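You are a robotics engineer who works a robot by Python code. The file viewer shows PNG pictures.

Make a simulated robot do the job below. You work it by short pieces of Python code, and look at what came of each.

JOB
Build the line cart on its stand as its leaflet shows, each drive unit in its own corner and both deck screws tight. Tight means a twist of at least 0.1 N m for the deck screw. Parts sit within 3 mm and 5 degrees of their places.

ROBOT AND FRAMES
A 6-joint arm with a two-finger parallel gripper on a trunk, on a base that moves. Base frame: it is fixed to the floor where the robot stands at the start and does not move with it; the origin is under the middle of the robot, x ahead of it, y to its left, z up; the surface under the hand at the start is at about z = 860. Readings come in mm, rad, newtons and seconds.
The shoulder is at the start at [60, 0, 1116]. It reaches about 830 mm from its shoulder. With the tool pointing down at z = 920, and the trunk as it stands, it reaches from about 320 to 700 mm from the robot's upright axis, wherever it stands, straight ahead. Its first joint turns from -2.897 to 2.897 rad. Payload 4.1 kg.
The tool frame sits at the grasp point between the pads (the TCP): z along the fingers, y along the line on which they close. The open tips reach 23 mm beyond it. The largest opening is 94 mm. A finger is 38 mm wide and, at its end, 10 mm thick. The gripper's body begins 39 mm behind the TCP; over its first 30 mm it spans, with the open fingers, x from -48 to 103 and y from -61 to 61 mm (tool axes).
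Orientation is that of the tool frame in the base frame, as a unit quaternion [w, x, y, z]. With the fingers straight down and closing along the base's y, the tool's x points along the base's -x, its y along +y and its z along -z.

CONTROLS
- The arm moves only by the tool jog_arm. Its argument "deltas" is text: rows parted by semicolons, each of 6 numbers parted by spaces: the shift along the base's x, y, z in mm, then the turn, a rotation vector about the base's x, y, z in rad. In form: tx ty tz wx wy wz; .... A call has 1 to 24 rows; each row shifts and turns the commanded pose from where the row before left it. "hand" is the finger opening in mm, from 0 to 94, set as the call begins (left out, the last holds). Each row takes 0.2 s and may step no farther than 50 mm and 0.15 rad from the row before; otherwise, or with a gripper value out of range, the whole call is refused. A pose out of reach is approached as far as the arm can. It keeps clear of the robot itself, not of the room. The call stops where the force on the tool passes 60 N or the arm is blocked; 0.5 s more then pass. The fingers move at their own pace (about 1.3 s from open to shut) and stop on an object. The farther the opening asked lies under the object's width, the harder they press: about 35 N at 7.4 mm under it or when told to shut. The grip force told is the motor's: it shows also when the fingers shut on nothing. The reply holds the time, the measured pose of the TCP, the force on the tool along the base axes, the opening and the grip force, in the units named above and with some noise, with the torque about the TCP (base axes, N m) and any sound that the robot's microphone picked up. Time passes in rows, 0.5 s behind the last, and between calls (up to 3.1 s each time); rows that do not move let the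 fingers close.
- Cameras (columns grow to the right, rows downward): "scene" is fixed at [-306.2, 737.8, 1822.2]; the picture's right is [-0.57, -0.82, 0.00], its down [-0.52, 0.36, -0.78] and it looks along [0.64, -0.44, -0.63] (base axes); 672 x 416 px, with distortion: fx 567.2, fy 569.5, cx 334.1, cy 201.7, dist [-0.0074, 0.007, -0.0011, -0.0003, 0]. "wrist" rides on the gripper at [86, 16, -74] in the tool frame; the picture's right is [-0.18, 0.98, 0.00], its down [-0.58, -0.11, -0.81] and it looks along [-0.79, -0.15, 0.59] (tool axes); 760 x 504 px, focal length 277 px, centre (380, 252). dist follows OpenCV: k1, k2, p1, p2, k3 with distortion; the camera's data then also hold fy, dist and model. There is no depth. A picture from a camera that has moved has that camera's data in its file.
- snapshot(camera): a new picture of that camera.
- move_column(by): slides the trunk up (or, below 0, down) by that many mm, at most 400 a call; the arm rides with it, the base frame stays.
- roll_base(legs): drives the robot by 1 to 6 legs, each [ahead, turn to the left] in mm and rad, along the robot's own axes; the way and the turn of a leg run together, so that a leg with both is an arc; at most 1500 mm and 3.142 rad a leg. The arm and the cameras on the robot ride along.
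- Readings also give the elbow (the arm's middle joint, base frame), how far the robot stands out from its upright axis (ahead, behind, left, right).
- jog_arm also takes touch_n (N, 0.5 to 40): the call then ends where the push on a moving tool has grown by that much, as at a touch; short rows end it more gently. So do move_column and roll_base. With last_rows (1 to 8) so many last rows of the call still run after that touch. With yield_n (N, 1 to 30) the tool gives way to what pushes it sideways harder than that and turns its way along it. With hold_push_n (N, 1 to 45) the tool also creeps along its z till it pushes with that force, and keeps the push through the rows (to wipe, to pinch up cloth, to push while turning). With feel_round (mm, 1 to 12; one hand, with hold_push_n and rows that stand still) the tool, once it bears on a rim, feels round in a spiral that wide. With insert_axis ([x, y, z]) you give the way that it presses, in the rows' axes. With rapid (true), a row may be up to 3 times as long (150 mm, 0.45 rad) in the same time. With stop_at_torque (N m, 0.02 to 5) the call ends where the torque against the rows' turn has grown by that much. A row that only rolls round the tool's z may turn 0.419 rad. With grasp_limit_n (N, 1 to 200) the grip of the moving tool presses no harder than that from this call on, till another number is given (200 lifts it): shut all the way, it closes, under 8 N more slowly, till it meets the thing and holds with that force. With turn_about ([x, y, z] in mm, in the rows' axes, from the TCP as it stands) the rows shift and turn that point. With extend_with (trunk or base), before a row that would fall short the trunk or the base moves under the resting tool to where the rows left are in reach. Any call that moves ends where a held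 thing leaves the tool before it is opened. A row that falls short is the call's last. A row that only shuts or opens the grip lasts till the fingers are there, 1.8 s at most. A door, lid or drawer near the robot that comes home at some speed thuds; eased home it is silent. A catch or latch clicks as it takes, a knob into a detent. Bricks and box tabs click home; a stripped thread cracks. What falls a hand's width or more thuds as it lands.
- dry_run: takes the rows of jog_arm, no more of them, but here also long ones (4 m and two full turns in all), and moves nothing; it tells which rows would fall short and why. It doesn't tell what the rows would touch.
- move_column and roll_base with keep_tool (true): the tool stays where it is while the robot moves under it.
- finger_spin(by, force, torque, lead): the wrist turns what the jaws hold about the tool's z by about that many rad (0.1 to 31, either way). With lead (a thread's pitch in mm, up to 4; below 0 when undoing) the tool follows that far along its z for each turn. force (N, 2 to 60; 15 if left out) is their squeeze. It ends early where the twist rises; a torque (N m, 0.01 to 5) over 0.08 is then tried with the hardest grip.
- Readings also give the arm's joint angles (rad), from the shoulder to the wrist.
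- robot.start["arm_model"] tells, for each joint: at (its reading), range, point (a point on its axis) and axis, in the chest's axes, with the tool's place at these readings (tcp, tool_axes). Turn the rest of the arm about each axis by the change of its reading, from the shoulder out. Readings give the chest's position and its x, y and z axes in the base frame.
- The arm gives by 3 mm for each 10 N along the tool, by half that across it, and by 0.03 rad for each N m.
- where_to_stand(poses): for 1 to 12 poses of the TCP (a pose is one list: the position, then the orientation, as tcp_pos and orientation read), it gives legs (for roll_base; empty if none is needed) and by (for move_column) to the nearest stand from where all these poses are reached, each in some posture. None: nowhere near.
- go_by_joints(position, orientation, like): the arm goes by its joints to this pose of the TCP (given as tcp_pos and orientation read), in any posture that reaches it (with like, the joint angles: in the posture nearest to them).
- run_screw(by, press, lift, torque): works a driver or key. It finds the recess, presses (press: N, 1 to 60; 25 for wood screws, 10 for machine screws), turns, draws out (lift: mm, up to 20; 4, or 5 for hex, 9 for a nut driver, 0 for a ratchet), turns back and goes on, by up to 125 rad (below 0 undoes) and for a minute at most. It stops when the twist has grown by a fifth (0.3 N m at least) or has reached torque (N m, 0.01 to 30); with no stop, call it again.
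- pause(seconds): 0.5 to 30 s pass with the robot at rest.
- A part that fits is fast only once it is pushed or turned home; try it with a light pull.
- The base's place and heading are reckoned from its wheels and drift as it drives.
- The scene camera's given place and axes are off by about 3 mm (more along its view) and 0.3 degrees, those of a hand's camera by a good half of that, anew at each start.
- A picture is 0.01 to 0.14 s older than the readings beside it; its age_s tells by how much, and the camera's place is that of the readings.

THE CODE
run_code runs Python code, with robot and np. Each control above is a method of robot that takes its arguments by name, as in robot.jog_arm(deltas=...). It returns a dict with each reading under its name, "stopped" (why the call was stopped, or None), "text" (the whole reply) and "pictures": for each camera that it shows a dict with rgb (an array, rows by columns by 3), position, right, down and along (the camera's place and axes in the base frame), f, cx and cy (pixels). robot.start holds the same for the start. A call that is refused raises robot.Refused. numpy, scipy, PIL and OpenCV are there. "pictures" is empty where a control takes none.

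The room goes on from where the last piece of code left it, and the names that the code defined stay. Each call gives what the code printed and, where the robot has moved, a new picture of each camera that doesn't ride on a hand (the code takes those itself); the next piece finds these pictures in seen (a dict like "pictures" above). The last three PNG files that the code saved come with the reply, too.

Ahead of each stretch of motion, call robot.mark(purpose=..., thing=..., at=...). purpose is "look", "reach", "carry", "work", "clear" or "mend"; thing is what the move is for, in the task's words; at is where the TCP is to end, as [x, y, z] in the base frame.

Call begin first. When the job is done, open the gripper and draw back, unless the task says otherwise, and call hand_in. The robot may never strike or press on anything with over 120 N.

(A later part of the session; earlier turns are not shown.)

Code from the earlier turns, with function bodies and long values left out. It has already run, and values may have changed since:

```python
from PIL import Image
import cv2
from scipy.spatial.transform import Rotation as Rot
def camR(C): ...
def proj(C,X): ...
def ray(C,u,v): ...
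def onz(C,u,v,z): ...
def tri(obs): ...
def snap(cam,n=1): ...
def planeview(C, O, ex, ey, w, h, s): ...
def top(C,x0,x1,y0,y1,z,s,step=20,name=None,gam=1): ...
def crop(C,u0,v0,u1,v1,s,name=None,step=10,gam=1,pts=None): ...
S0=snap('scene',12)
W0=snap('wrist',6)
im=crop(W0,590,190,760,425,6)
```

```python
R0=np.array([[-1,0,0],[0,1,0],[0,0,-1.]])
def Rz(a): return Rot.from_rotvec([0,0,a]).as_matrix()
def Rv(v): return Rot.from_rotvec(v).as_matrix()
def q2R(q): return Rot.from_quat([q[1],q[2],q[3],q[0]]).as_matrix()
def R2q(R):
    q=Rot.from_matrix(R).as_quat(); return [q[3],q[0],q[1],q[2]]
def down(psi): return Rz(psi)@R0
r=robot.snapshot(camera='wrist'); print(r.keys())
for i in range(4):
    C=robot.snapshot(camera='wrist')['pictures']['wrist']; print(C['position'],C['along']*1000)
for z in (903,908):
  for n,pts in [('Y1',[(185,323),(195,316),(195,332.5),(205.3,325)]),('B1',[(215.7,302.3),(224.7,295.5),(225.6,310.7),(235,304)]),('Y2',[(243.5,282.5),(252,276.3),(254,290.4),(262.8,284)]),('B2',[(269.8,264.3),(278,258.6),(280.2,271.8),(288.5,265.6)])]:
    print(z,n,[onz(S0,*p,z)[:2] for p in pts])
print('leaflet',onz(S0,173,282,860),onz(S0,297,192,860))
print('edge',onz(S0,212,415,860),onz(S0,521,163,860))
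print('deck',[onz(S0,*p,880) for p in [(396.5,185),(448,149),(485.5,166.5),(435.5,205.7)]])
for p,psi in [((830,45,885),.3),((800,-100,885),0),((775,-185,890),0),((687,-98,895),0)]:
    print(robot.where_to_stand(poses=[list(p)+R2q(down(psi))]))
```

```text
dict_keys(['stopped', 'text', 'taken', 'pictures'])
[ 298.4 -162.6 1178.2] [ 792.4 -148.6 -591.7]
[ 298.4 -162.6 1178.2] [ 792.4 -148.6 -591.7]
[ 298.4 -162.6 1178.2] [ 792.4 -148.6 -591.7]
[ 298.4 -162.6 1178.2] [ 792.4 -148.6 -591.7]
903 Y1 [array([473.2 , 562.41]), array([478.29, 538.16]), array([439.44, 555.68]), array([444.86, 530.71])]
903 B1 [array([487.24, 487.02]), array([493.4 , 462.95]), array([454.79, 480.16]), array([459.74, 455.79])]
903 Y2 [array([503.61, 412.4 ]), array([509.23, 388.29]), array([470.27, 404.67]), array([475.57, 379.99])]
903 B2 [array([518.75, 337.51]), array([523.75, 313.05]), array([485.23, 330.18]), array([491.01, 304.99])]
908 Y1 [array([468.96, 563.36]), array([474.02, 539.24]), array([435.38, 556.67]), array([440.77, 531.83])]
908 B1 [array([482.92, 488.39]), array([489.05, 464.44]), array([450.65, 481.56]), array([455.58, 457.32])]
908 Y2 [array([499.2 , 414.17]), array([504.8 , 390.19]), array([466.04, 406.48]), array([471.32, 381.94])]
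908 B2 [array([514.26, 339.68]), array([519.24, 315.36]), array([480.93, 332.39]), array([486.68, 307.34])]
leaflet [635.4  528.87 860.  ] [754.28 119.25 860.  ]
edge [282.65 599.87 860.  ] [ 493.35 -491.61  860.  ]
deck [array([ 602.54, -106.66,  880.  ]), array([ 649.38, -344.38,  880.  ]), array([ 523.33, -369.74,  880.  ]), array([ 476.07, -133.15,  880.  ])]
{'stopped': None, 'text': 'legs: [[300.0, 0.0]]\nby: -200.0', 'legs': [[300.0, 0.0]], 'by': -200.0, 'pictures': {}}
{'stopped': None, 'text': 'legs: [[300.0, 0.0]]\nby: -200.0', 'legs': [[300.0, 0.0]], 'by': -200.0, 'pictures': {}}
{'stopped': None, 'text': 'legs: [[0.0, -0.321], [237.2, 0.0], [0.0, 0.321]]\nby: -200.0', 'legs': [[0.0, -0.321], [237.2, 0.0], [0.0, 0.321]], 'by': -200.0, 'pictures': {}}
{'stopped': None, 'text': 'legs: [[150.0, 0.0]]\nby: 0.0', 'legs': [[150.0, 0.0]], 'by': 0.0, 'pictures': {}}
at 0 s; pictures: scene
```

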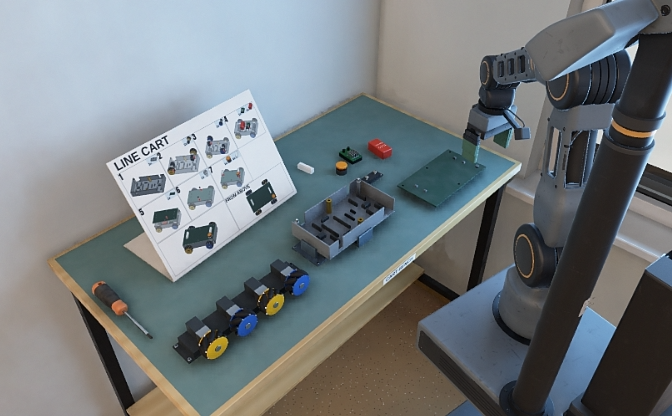

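```python
pts=[[60,0,z] for z in range(760,1130,20)]
crop(S0,400,200,672,416,5,'a.png',gam=.6,pts=pts)
for z in (780,800,820,840): print(z,onz(S0,418.5,322,z),onz(S0,513,267,z),onz(S0,585,307,z),onz(S0,483,400,z))
AM=robot.start['arm_model']
def fk(q):
    T=np.eye(4)
    for i in range(7):
        a=np.array(AM['axis'][i]);
        if np.linalg.norm(a)<.5: continue
        R=Rv(a/np.linalg.norm(a)*(q[i]-AM['at'][i])); p=np.array(AM['point'][i])
        M=np.eye(4);M[:3,:3]=R;M[:3,3]=p-R@p;T=T@M
    return T[:3,:3]@np.array(AM['tcp'])+T[:3,3], T[:3,:3]@np.array(AM['tool_axes']).T
from scipy.optimize import least_squares
def ik(p,R,base=(0,0,0),cz=1115.4,q0=None):
    B=Rz(base[2]); pl=B.T@(np.array(p,float)-[base[0],base[1],cz]); Rl=B.T@R
    idx=[0,1,3,4,5,6]; q0=np.array(AM['at'] if q0 is None else q0,float)
    def f(x):
        q=np.zeros(7);q[idx]=x;a,b=fk(q)
        return np.r_[a-pl,200*Rot.from_matrix(b@Rl.T).as_rotvec()]
    s=least_squares(f,q0[idx]); q=np.zeros(7);q[idx]=s.x
    return q,np.linalg.norm(s.fun)
for x in (600,650,680,700,720): print(x,ik([x,0,900],down(0)))
```

```text
780 [270.55  95.52 780.  ] [ 264.32 -219.52  780.  ] [  76.64 -257.91  780.  ] [ 44.46 121.07 780.  ]
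800 [259.48 107.84 800.  ] [ 253.38 -201.15  800.  ] [  69.29 -238.8   800.  ] [ 37.73 132.9  800.  ]
820 [248.41 120.17 820.  ] [ 242.43 -182.78  820.  ] [  61.94 -219.69  820.  ] [ 31.01 144.74 820.  ]
840 [237.34 132.49 840.  ] [ 231.48 -164.41  840.  ] [  54.6  -200.58  840.  ] [ 24.28 156.57 840.  ]
600 (array([ 0.  ,  0.91,  0.  ,  1.41, -0.  ,  0.82,  0.  ]), np.float64(2.2981663151328865e-13))
650 (array([ 0.  ,  1.06,  0.  ,  1.1 , -0.  ,  0.98,  0.  ]), np.float64(7.352221914416406e-12))
680 (array([ 0.  ,  1.19,  0.  ,  0.85, -0.  ,  1.1 ,  0.  ]), np.float64(2.576703065209439e-13))
700 (array([ 0.  ,  1.32,  0.  ,  0.6 , -0.  ,  1.22,  0.  ]), np.float64(1.6932351990199329e-13))
720 (array([ 0.  ,  1.51,  0.  ,  0.22, -0.  ,  1.38,  0.  ]), np.float64(6.130621337613974))
at 0 s; pictures: a.png
```

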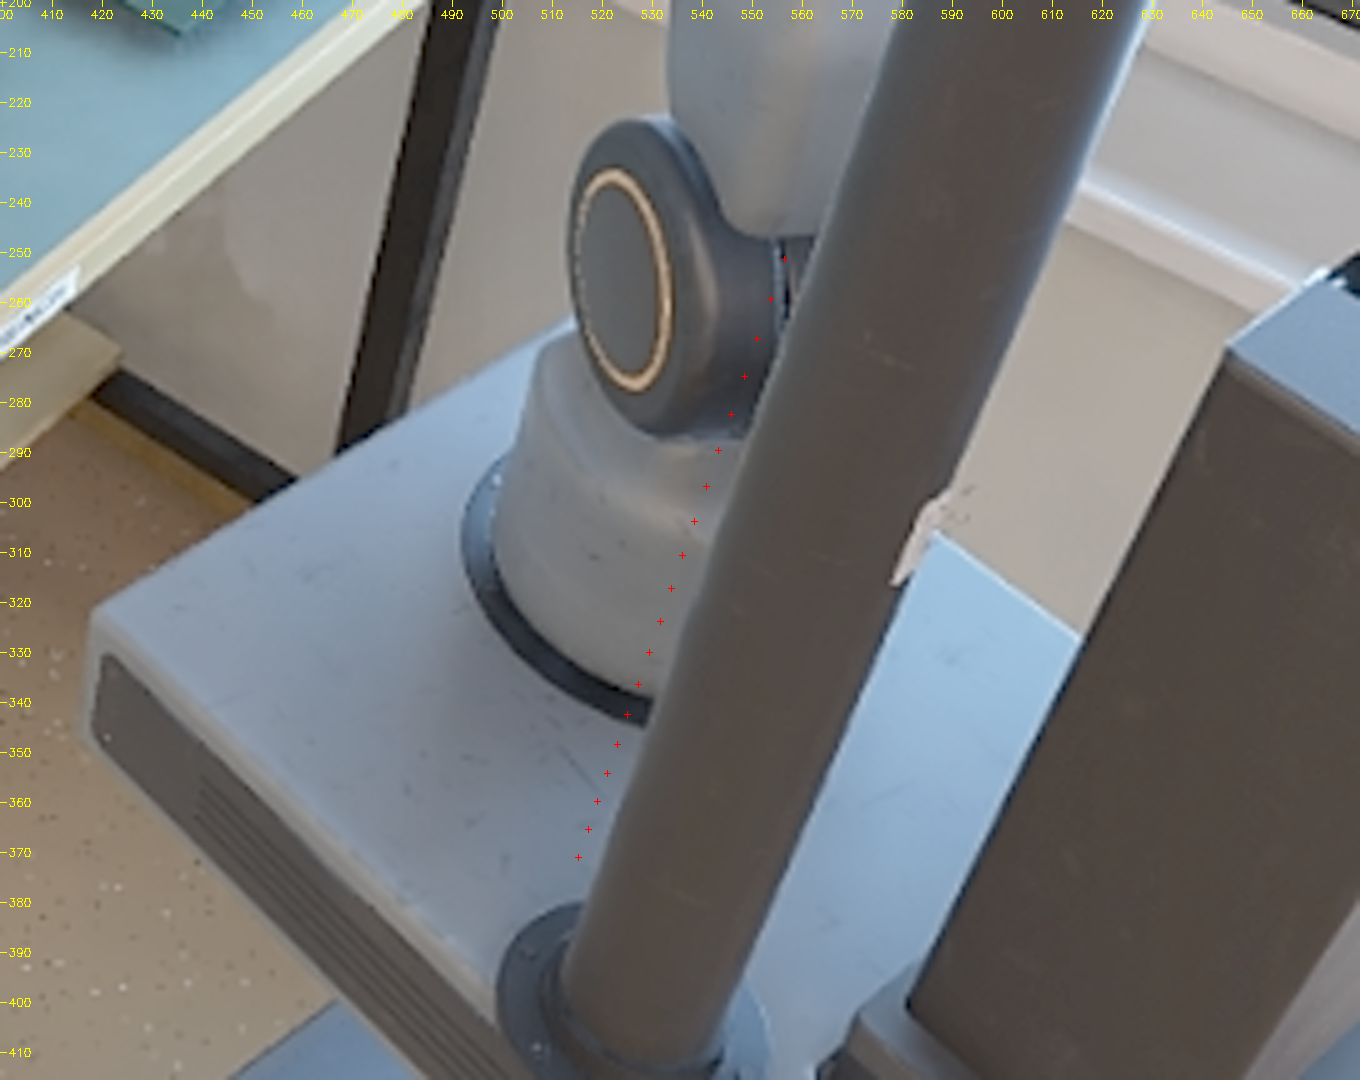

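```python
PSI=0.192
def uv(p): return Rz(-PSI)@np.array(p,float)
print('table corner',uv(onz(S0,521,163,860)), 'leg top',uv(onz(S0,494,195,825)))
for z in (100,150,200,250,300,350): print(z,uv(onz(S0,424,271,z)),uv(onz(S0,270,405,z)))
print(onz(S0,418.5,322,950),[proj(S0,[176,200,z]) for z in (900,880,860)])
for z in (150,200,250,300): print(onz(S0,446,414,z),onz(S0,467,400,z))
```

```text
table corner [ 390.47 -576.72  860.  ] leg top [ 386.03 -433.57  825.  ]
100 [ 720.37 -670.9   100.  ] [717.68 182.42 100.  ]
150 [ 694.82 -628.7   150.  ] [692.2  199.84 150.  ]
200 [ 669.27 -586.5   200.  ] [666.73 217.27 200.  ]
250 [ 643.71 -544.3   250.  ] [641.25 234.7  250.  ]
300 [ 618.16 -502.1   300.  ] [615.78 252.13 300.  ]
350 [ 592.61 -459.9   350.  ] [590.3  269.55 350.  ]
[176.47 200.28 950.  ] [array([[416.39, 338.25]]), array([[415.47, 344.46]]), array([[414.58, 350.54]])]
[ 289.77 -117.87  150.  ] [ 286.59 -208.86  150.  ]
[271.95 -92.29 200.  ] [ 268.86 -180.56  200.  ]
[254.13 -66.7  250.  ] [ 251.14 -152.25  250.  ]
[236.31 -41.12 300.  ] [ 233.41 -123.94  300.  ]
at 0 s; pictures: none, as the robot has not moved
```

```python
ST={'r':robot.start}
def upd(r,quiet=False):
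    if 'tcp_pos' in r: ST['r']=r
    if not quiet:
        R=q2R(r['orientation']); e=Rot.from_matrix(R@R0.T).as_euler('ZYX')
        print('t',r['t'],'p',r['tcp_pos'],'ypr',np.round(e,3).tolist(),'F',r['contact_force'],'M',r['moment'],'gap',r['finger_gap'],'gf',r['gripper_force'],'stop',r['stopped'])
        ex={k:v for k,v in r.items() if k not in robot.start and k not in ('pictures',)}
        if ex: print('   ',ex)
    return r
def cur(): return np.array(ST['r']['tcp_pos'],float), q2R(ST['r']['orientation'])
V={'W0':W0}; W0['tcp']=cur()
def wsnap(name,n=4):
    C=snap('wrist',n); C['tcp']=cur(); C['r']={k:v for k,v in ST['r'].items() if k!='pictures'}; V[name]=C; return C
def show(C,name,s=2,gam=.8):
    im=cv2.resize(C['rgb'],None,fx=s,fy=s,interpolation=cv2.INTER_CUBIC)
    Image.fromarray((255*(im/255.)**gam).astype(np.uint8)).save(name)
robot.mark(purpose='reach',thing='yellow drive unit',at=[480,395,915])
r=upd(robot.roll_base(legs=[[150,0]])); print(r['text'])
show(wsnap('W1'),'a.png')
```

```text
t 1.4 p [538.3, -180.3, 1104.1] ypr [-0.002, 0.0, 0.0] F [-0.5, -0.7, 1.2] M [-0.01, -0.01, 0.0] gap 94.1 gf 0.2 stop None
t: 1.4
tcp_pos: [538.3, -180.3, 1104.1]
orientation: [0.0, 0.001, 1.0, 0.0]
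contact_force: [-0.5, -0.7, 1.2]
moment: [-0.01, -0.01, 0.0]
finger_gap: 94.1
gripper_force: 0.2
joint angles: [0.504, 0.093, 0.0, 2.021, 0.0, 1.028, -0.504]
elbow: [271.6, -31.0, 1423.5]
trunk travel left (down, up): [-546.0, 44.0]
robot x, y, heading: [150.0, 0.8, -0.003]
stands out: [438.0, 255.0, 276.0, 268.0]
chest position: [151.8, -0.4, 1115.9]
chest axes: [[1.0, -0.0021, 0.0007], [0.0021, 1.0, 0.0], [-0.0007, 0.0001, 1.0]]
at 1 s; pictures: scene, a.png
```

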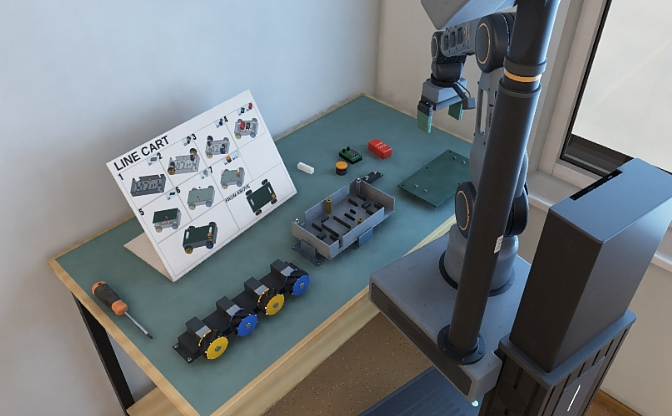

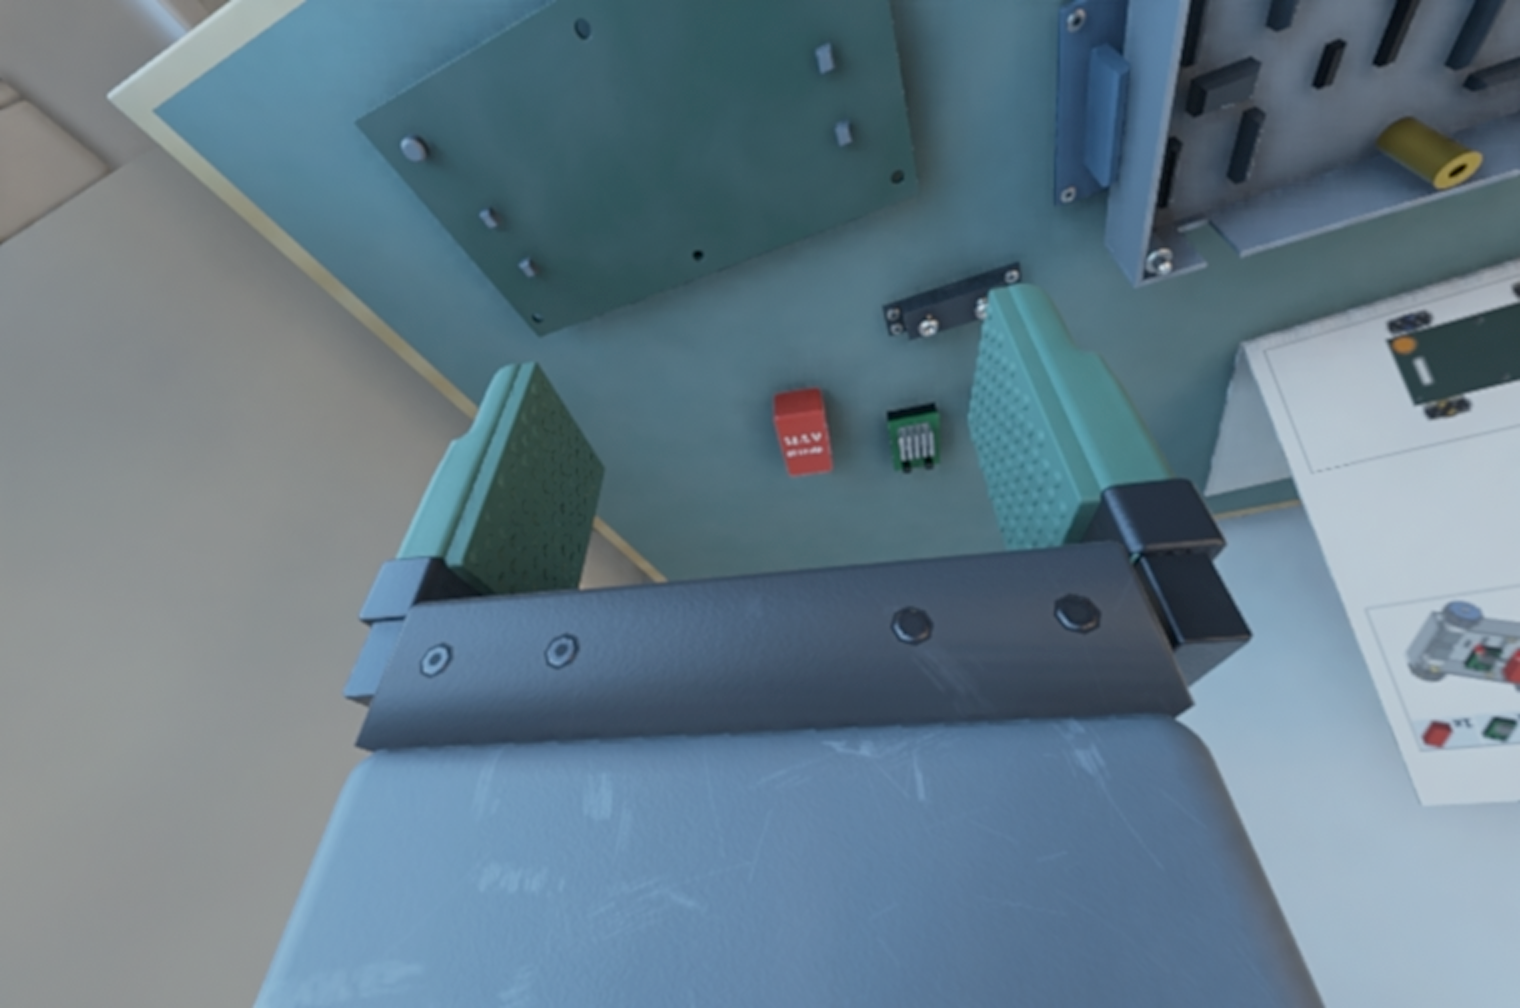

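```python
from scipy.ndimage import gaussian_filter1d
def fmt(rows): return '; '.join(' '.join('%.4f'%v if i<3 else '%.6f'%v for i,v in enumerate(r)) for r in rows)
def yaw(R): return Rot.from_matrix(R@R0.T).as_euler('ZYX')[0]
def plan(wps,p0=None,Rs=None,v=40,w=.135,blend=25,ease=True):
    """wps: list of (p,R); smooth rows through them (each leg turns < pi)"""
    if p0 is None: p0,Rs=cur()
    ps=[np.array(p0,float)];Rr=[Rs]
    for p,R in wps: ps.append(np.array(p,float));Rr.append(Rr[-1] if R is None else R)
    D=[]
    for i in range(1,len(ps)):
        dp=ps[i]-ps[i-1]; dw=Rot.from_matrix(Rr[i]@Rr[i-1].T).as_rotvec()
        n=max(1,int(np.ceil(40*max(np.linalg.norm(dp)/v,np.linalg.norm(dw)/w))))
        D+= [np.r_[dp,dw]/n]*n
    D=np.array(D)
    if len(ps)>2 and blend>0: D[:,:3]=gaussian_filter1d(D[:,:3],blend/v*40/2,axis=0,mode='reflect')
    Pp=np.vstack([ps[0],ps[0]+np.cumsum(D[:,:3],0)]); RR=[Rs]
    for d in D: RR.append(Rv(d[3:])@RR[-1])
    L=len(D)/40.
    n=max(1,int(np.ceil(L)))
    while True:
        wt=np.ones(n)
        if ease and n>=3: wt[0]=wt[-1]=.5
        if wt.sum()>=L: break
        n+=1
    idx=np.round(np.r_[0,np.cumsum(wt)]/wt.sum()*len(D)).astype(int)
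    return [np.r_[Pp[b]-Pp[a],Rot.from_matrix(RR[b]@RR[a].T).as_rotvec()] for a,b in zip(idx[:-1],idx[1:])]
def jog(rows,quiet=False,**k):
    rows=list(rows)
    for i in range(0,len(rows),24):
        r=upd(robot.jog_arm(deltas=fmt(rows[i:i+24]),**k),quiet or i+24<len(rows))
        if r['stopped']:
            print('STOPPED',r['stopped']); break
    return r
def go(wps,v=40,w=.135,blend=25,**k): return jog(plan(wps,v=v,w=w,blend=blend),**k)
Z=np.zeros(6)
robot.mark(purpose='reach',thing='yellow drive unit',at=[480,395,915])
go([([519,5,1066],down(.10))],hand=46)
show(wsnap('W2'),'a.png')
go([([507,125,1042],down(.16))])
show(wsnap('W3'),'b.png')
go([([494,255,1016],down(PSI))])
show(wsnap('W4'),'c.png')
```

```text
t 3.2 p [519.1, 3.0, 1063.9] ypr [0.098, 0.002, -0.006] F [1.2, 1.0, -0.6] M [-0.01, 0.01, 0.0] gap 45.3 gf 0.0 stop None
    {"joints allow a turn about the tool's z of": [2.967, -2.793]}
t 4.7 p [506.6, 128.7, 1043.1] ypr [0.16, -0.0, 0.006] F [0.4, 0.4, -0.2] M [0.01, -0.03, 0.0] gap 45.3 gf 0.0 stop None
    {"joints allow a turn about the tool's z of": [2.618, -3.142]}
t 6.2 p [494.2, 254.7, 1014.8] ypr [0.19, -0.002, -0.002] F [-0.1, 0.2, 0.0] M [-0.02, -0.01, -0.01] gap 45.3 gf 0.1 stop None
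    {"joints allow a turn about the tool's z of": [2.443, -3.491]}
at 6 s; pictures: scene, a.png, b.png, c.png
```

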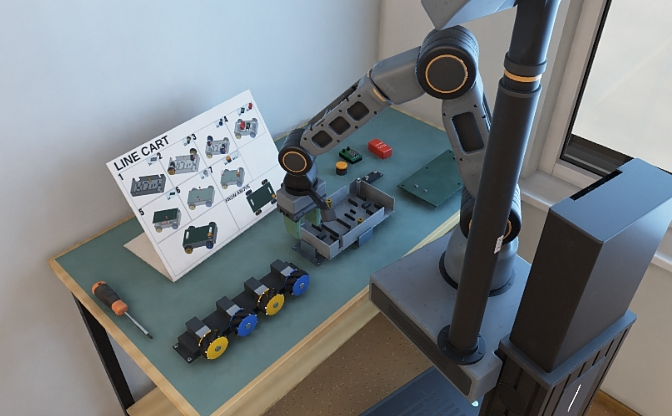

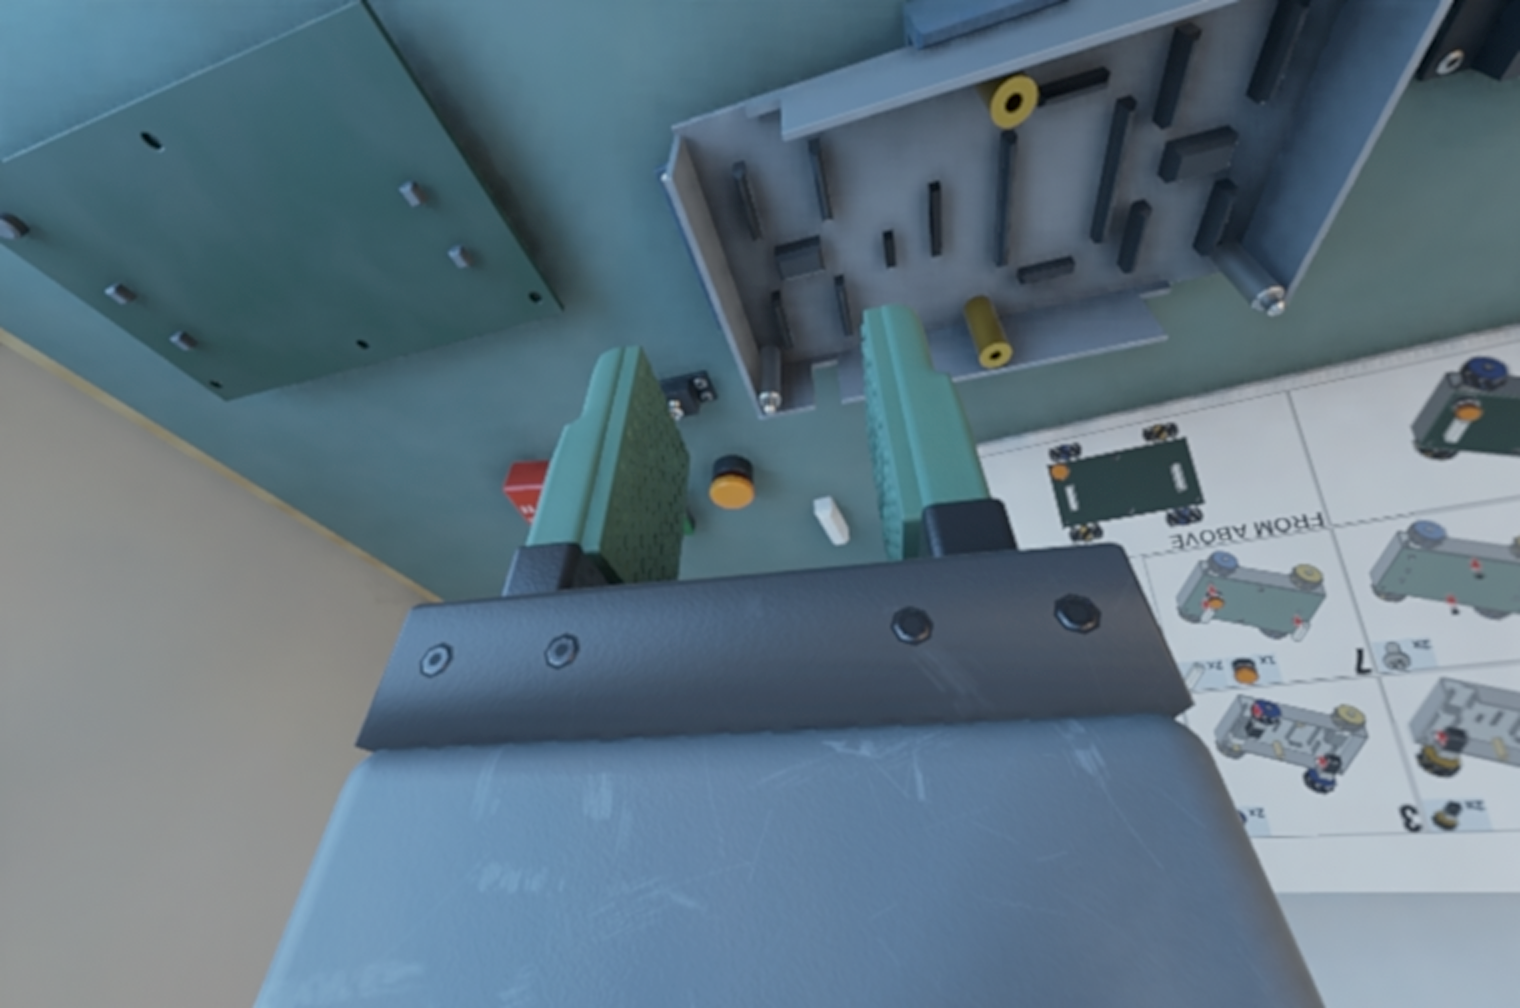

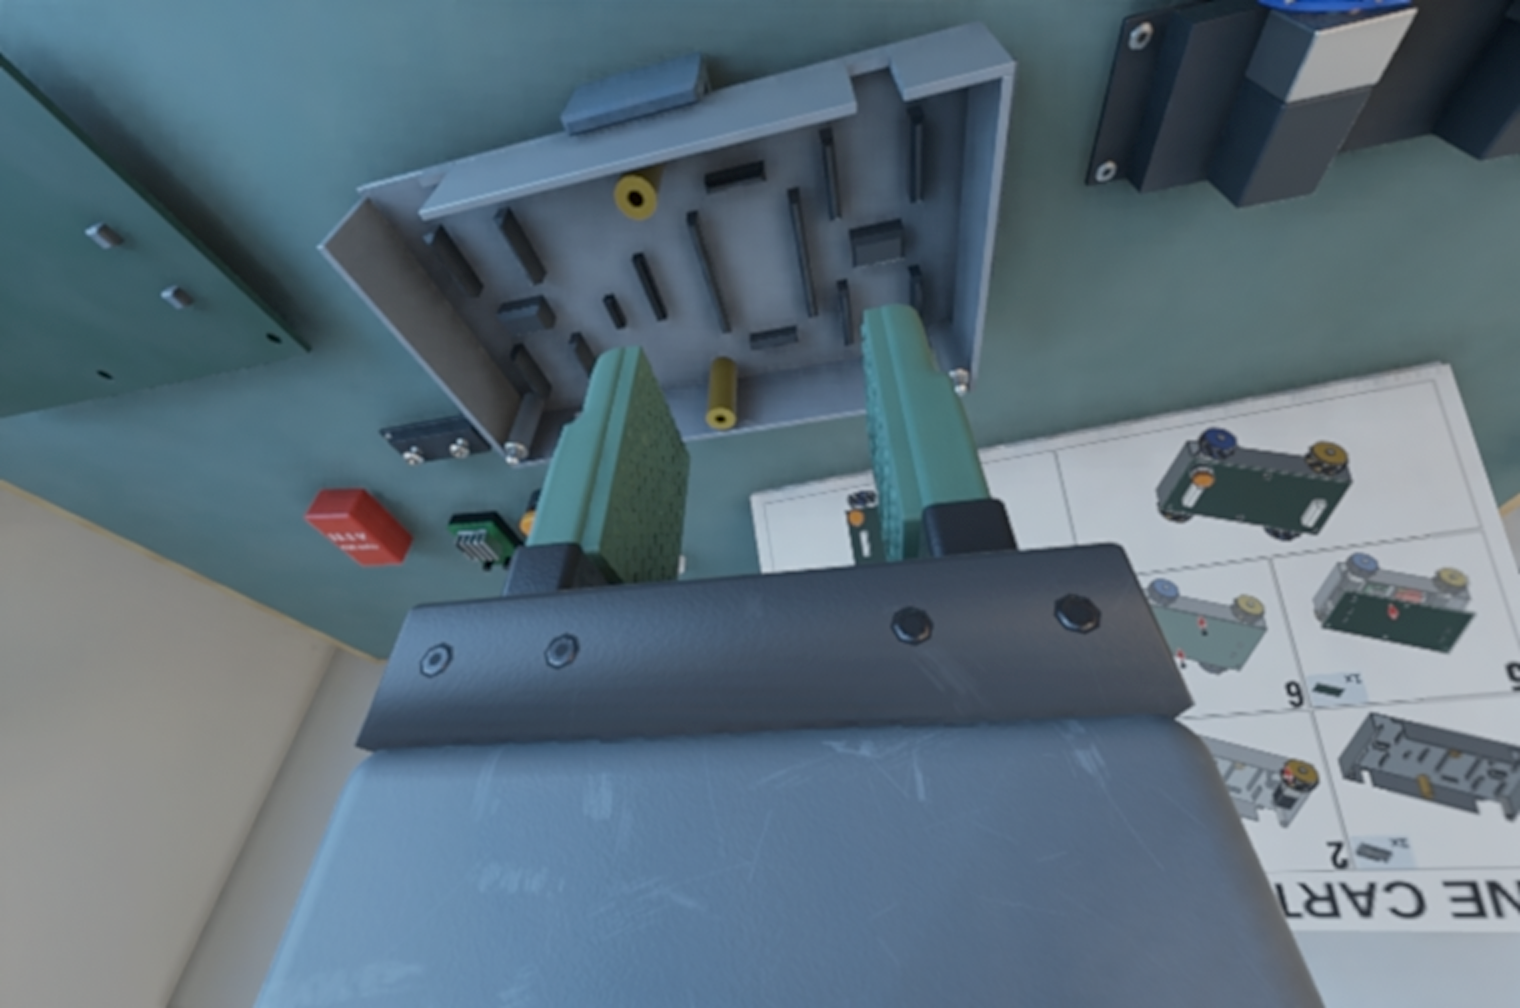

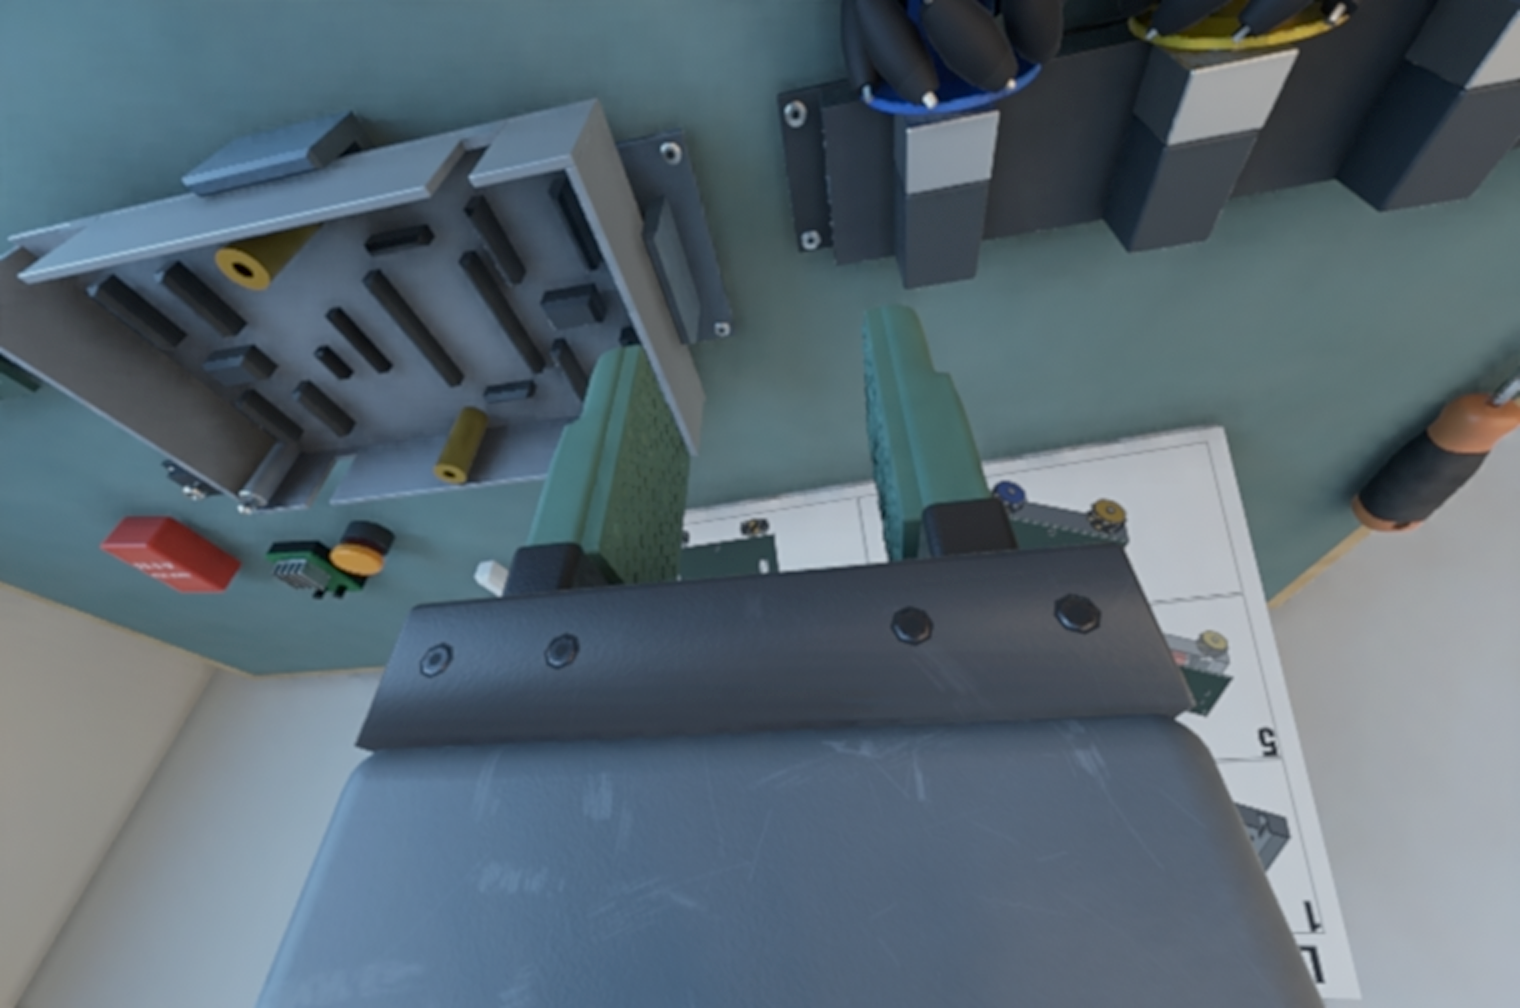

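```python
ims=[top(V[k],600,1000,-250,300,860,1.2,50) for k in ('W1','W2','W3','W4')]
Image.fromarray(np.vstack([np.hstack(ims[:2]),np.hstack(ims[2:])])).save('a.png')
BL=onz(S0,173,282,861);BR=onz(S0,297,192,861)
TR,e=tri([(S0,248.3,88.3),(W0,639.3,416.7)]);print(TR,e)
ex=(BR-BL)/np.linalg.norm(BR-BL); up=TR-BR; up-=ex*(up@ex); H=np.linalg.norm(up); up/=H; Wd=np.linalg.norm(BR-BL);print(H,Wd,up)
LF=(BL+up*H,ex,-up,Wd,H)
Image.fromarray(planeview(V['W2'],*LF,3.4)).save('b.png')
Image.fromarray(planeview(V['W3'],*LF,3.4)).save('c.png')
```

```text
[ 900.84  162.05 1125.71] [np.float64(1.7289854570167689), np.float64(1.728985457017041)]
306.0327331788123 426.0815152177711 [0.48 0.14 0.86]
at 6 s; pictures: a.png, b.png, c.png
```

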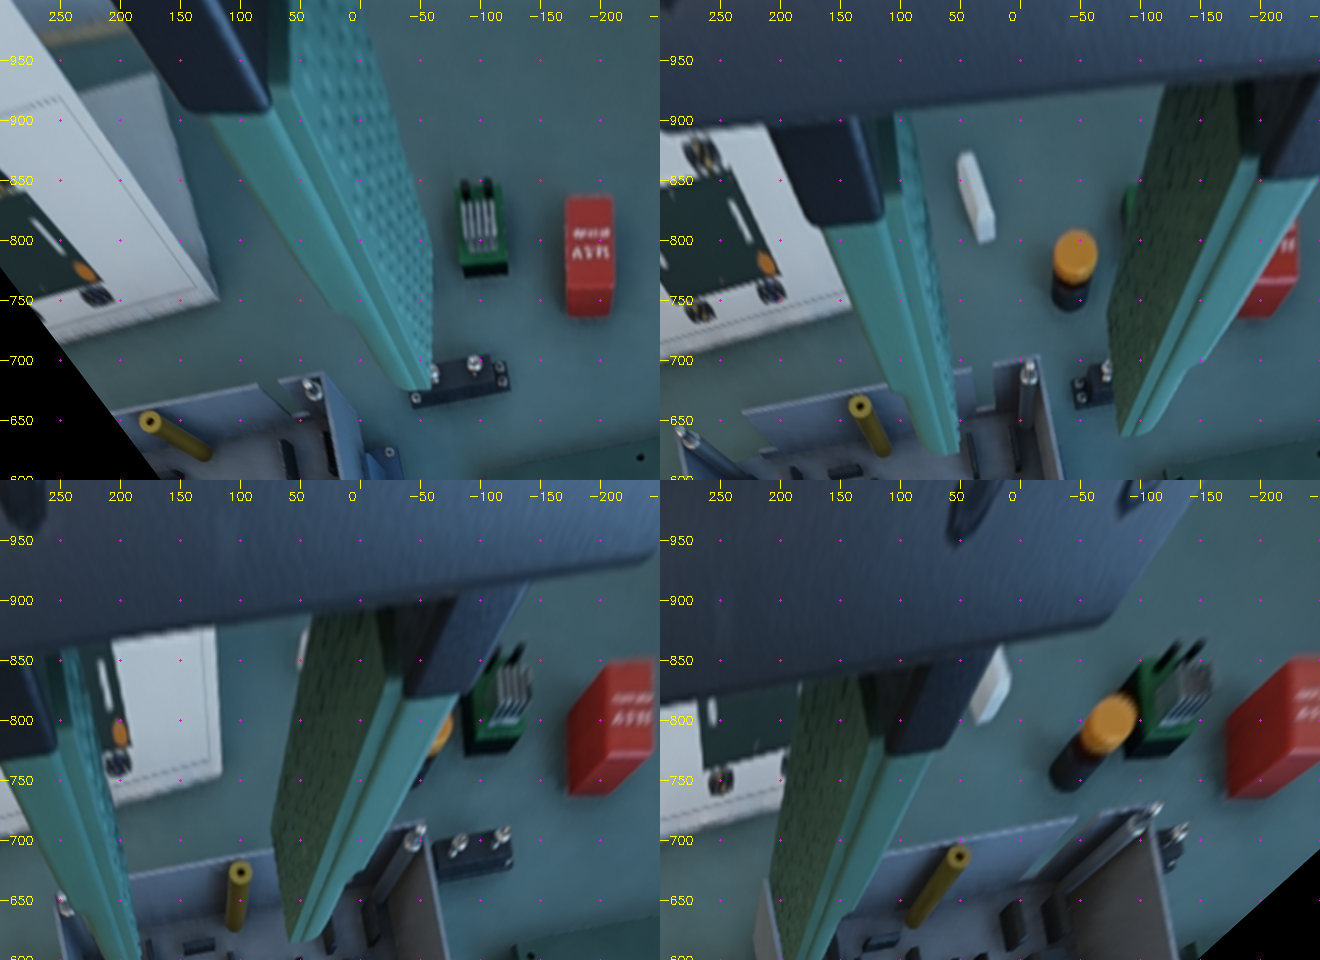

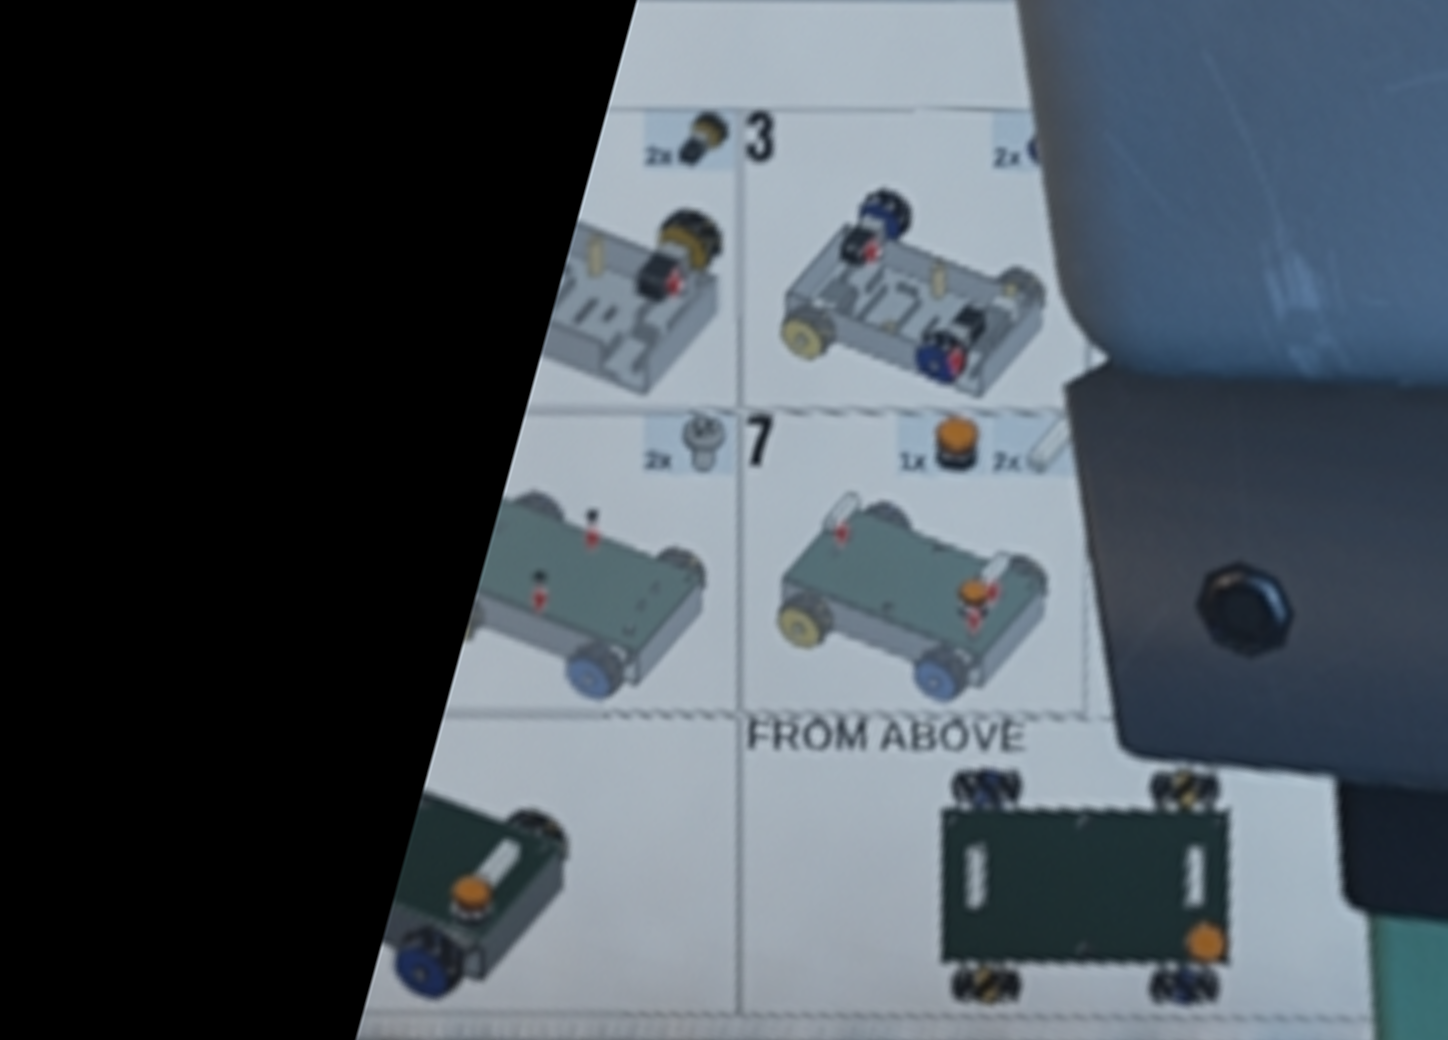

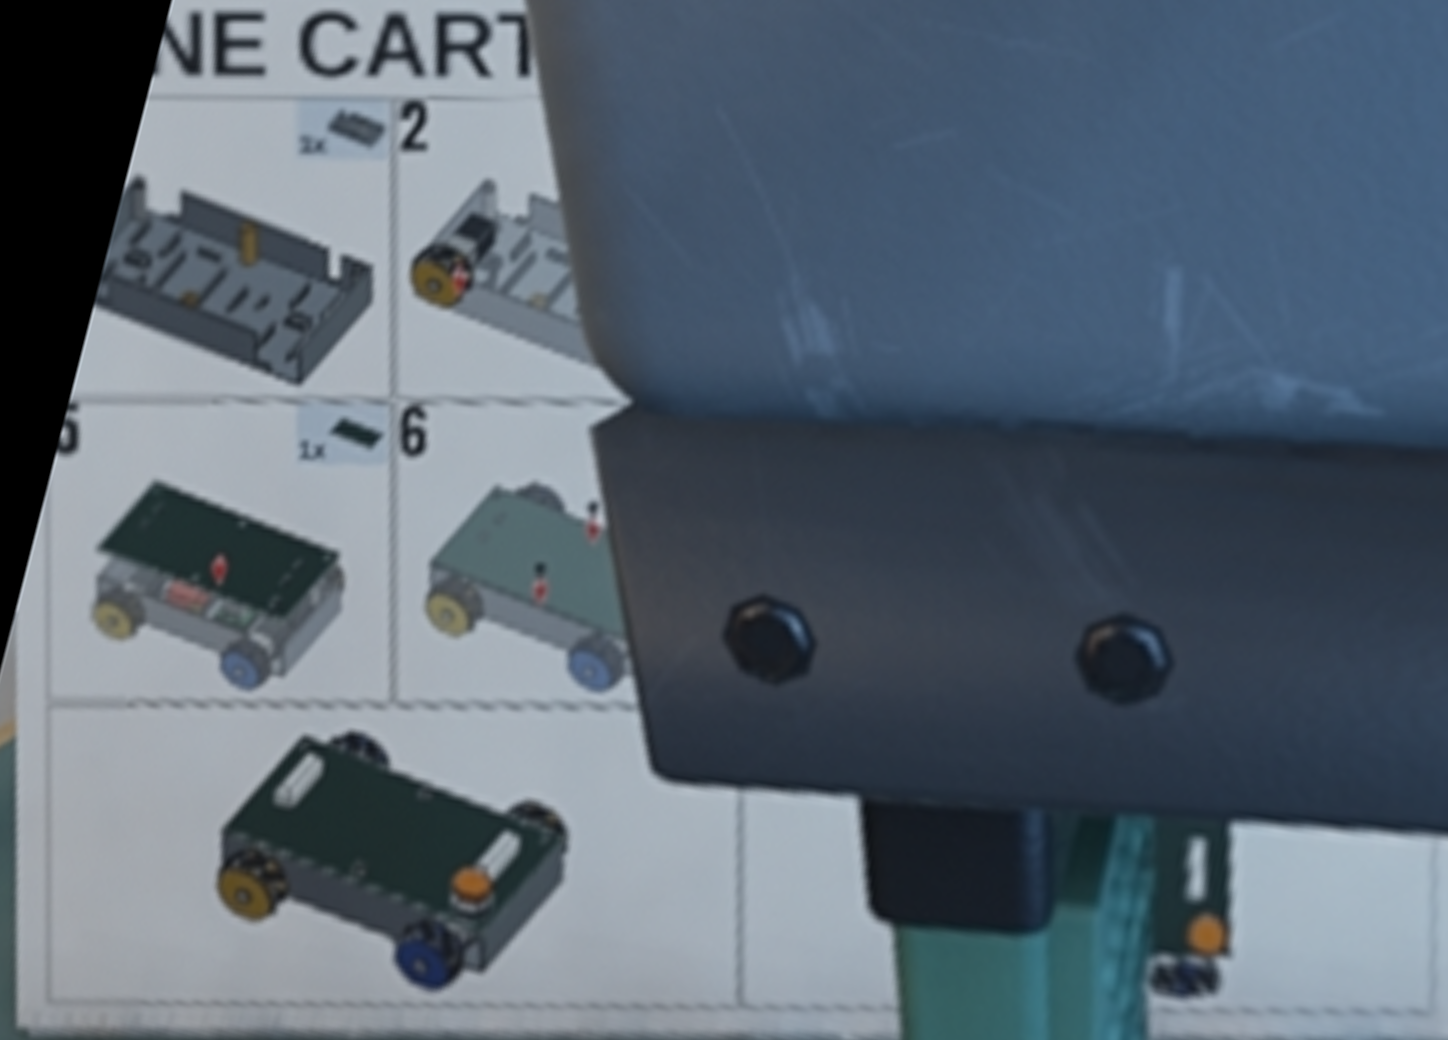

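```python
crop(V['W2'],325,0,535,220,6,'a.png',gam=.6)
crop(V['W2'],520,0,750,180,6,'b.png',gam=.6)
crop(V['W3'],150,20,380,245,6,'c.png',gam=.6)
```

```text
at 6 s; pictures: a.png, b.png, c.png
```

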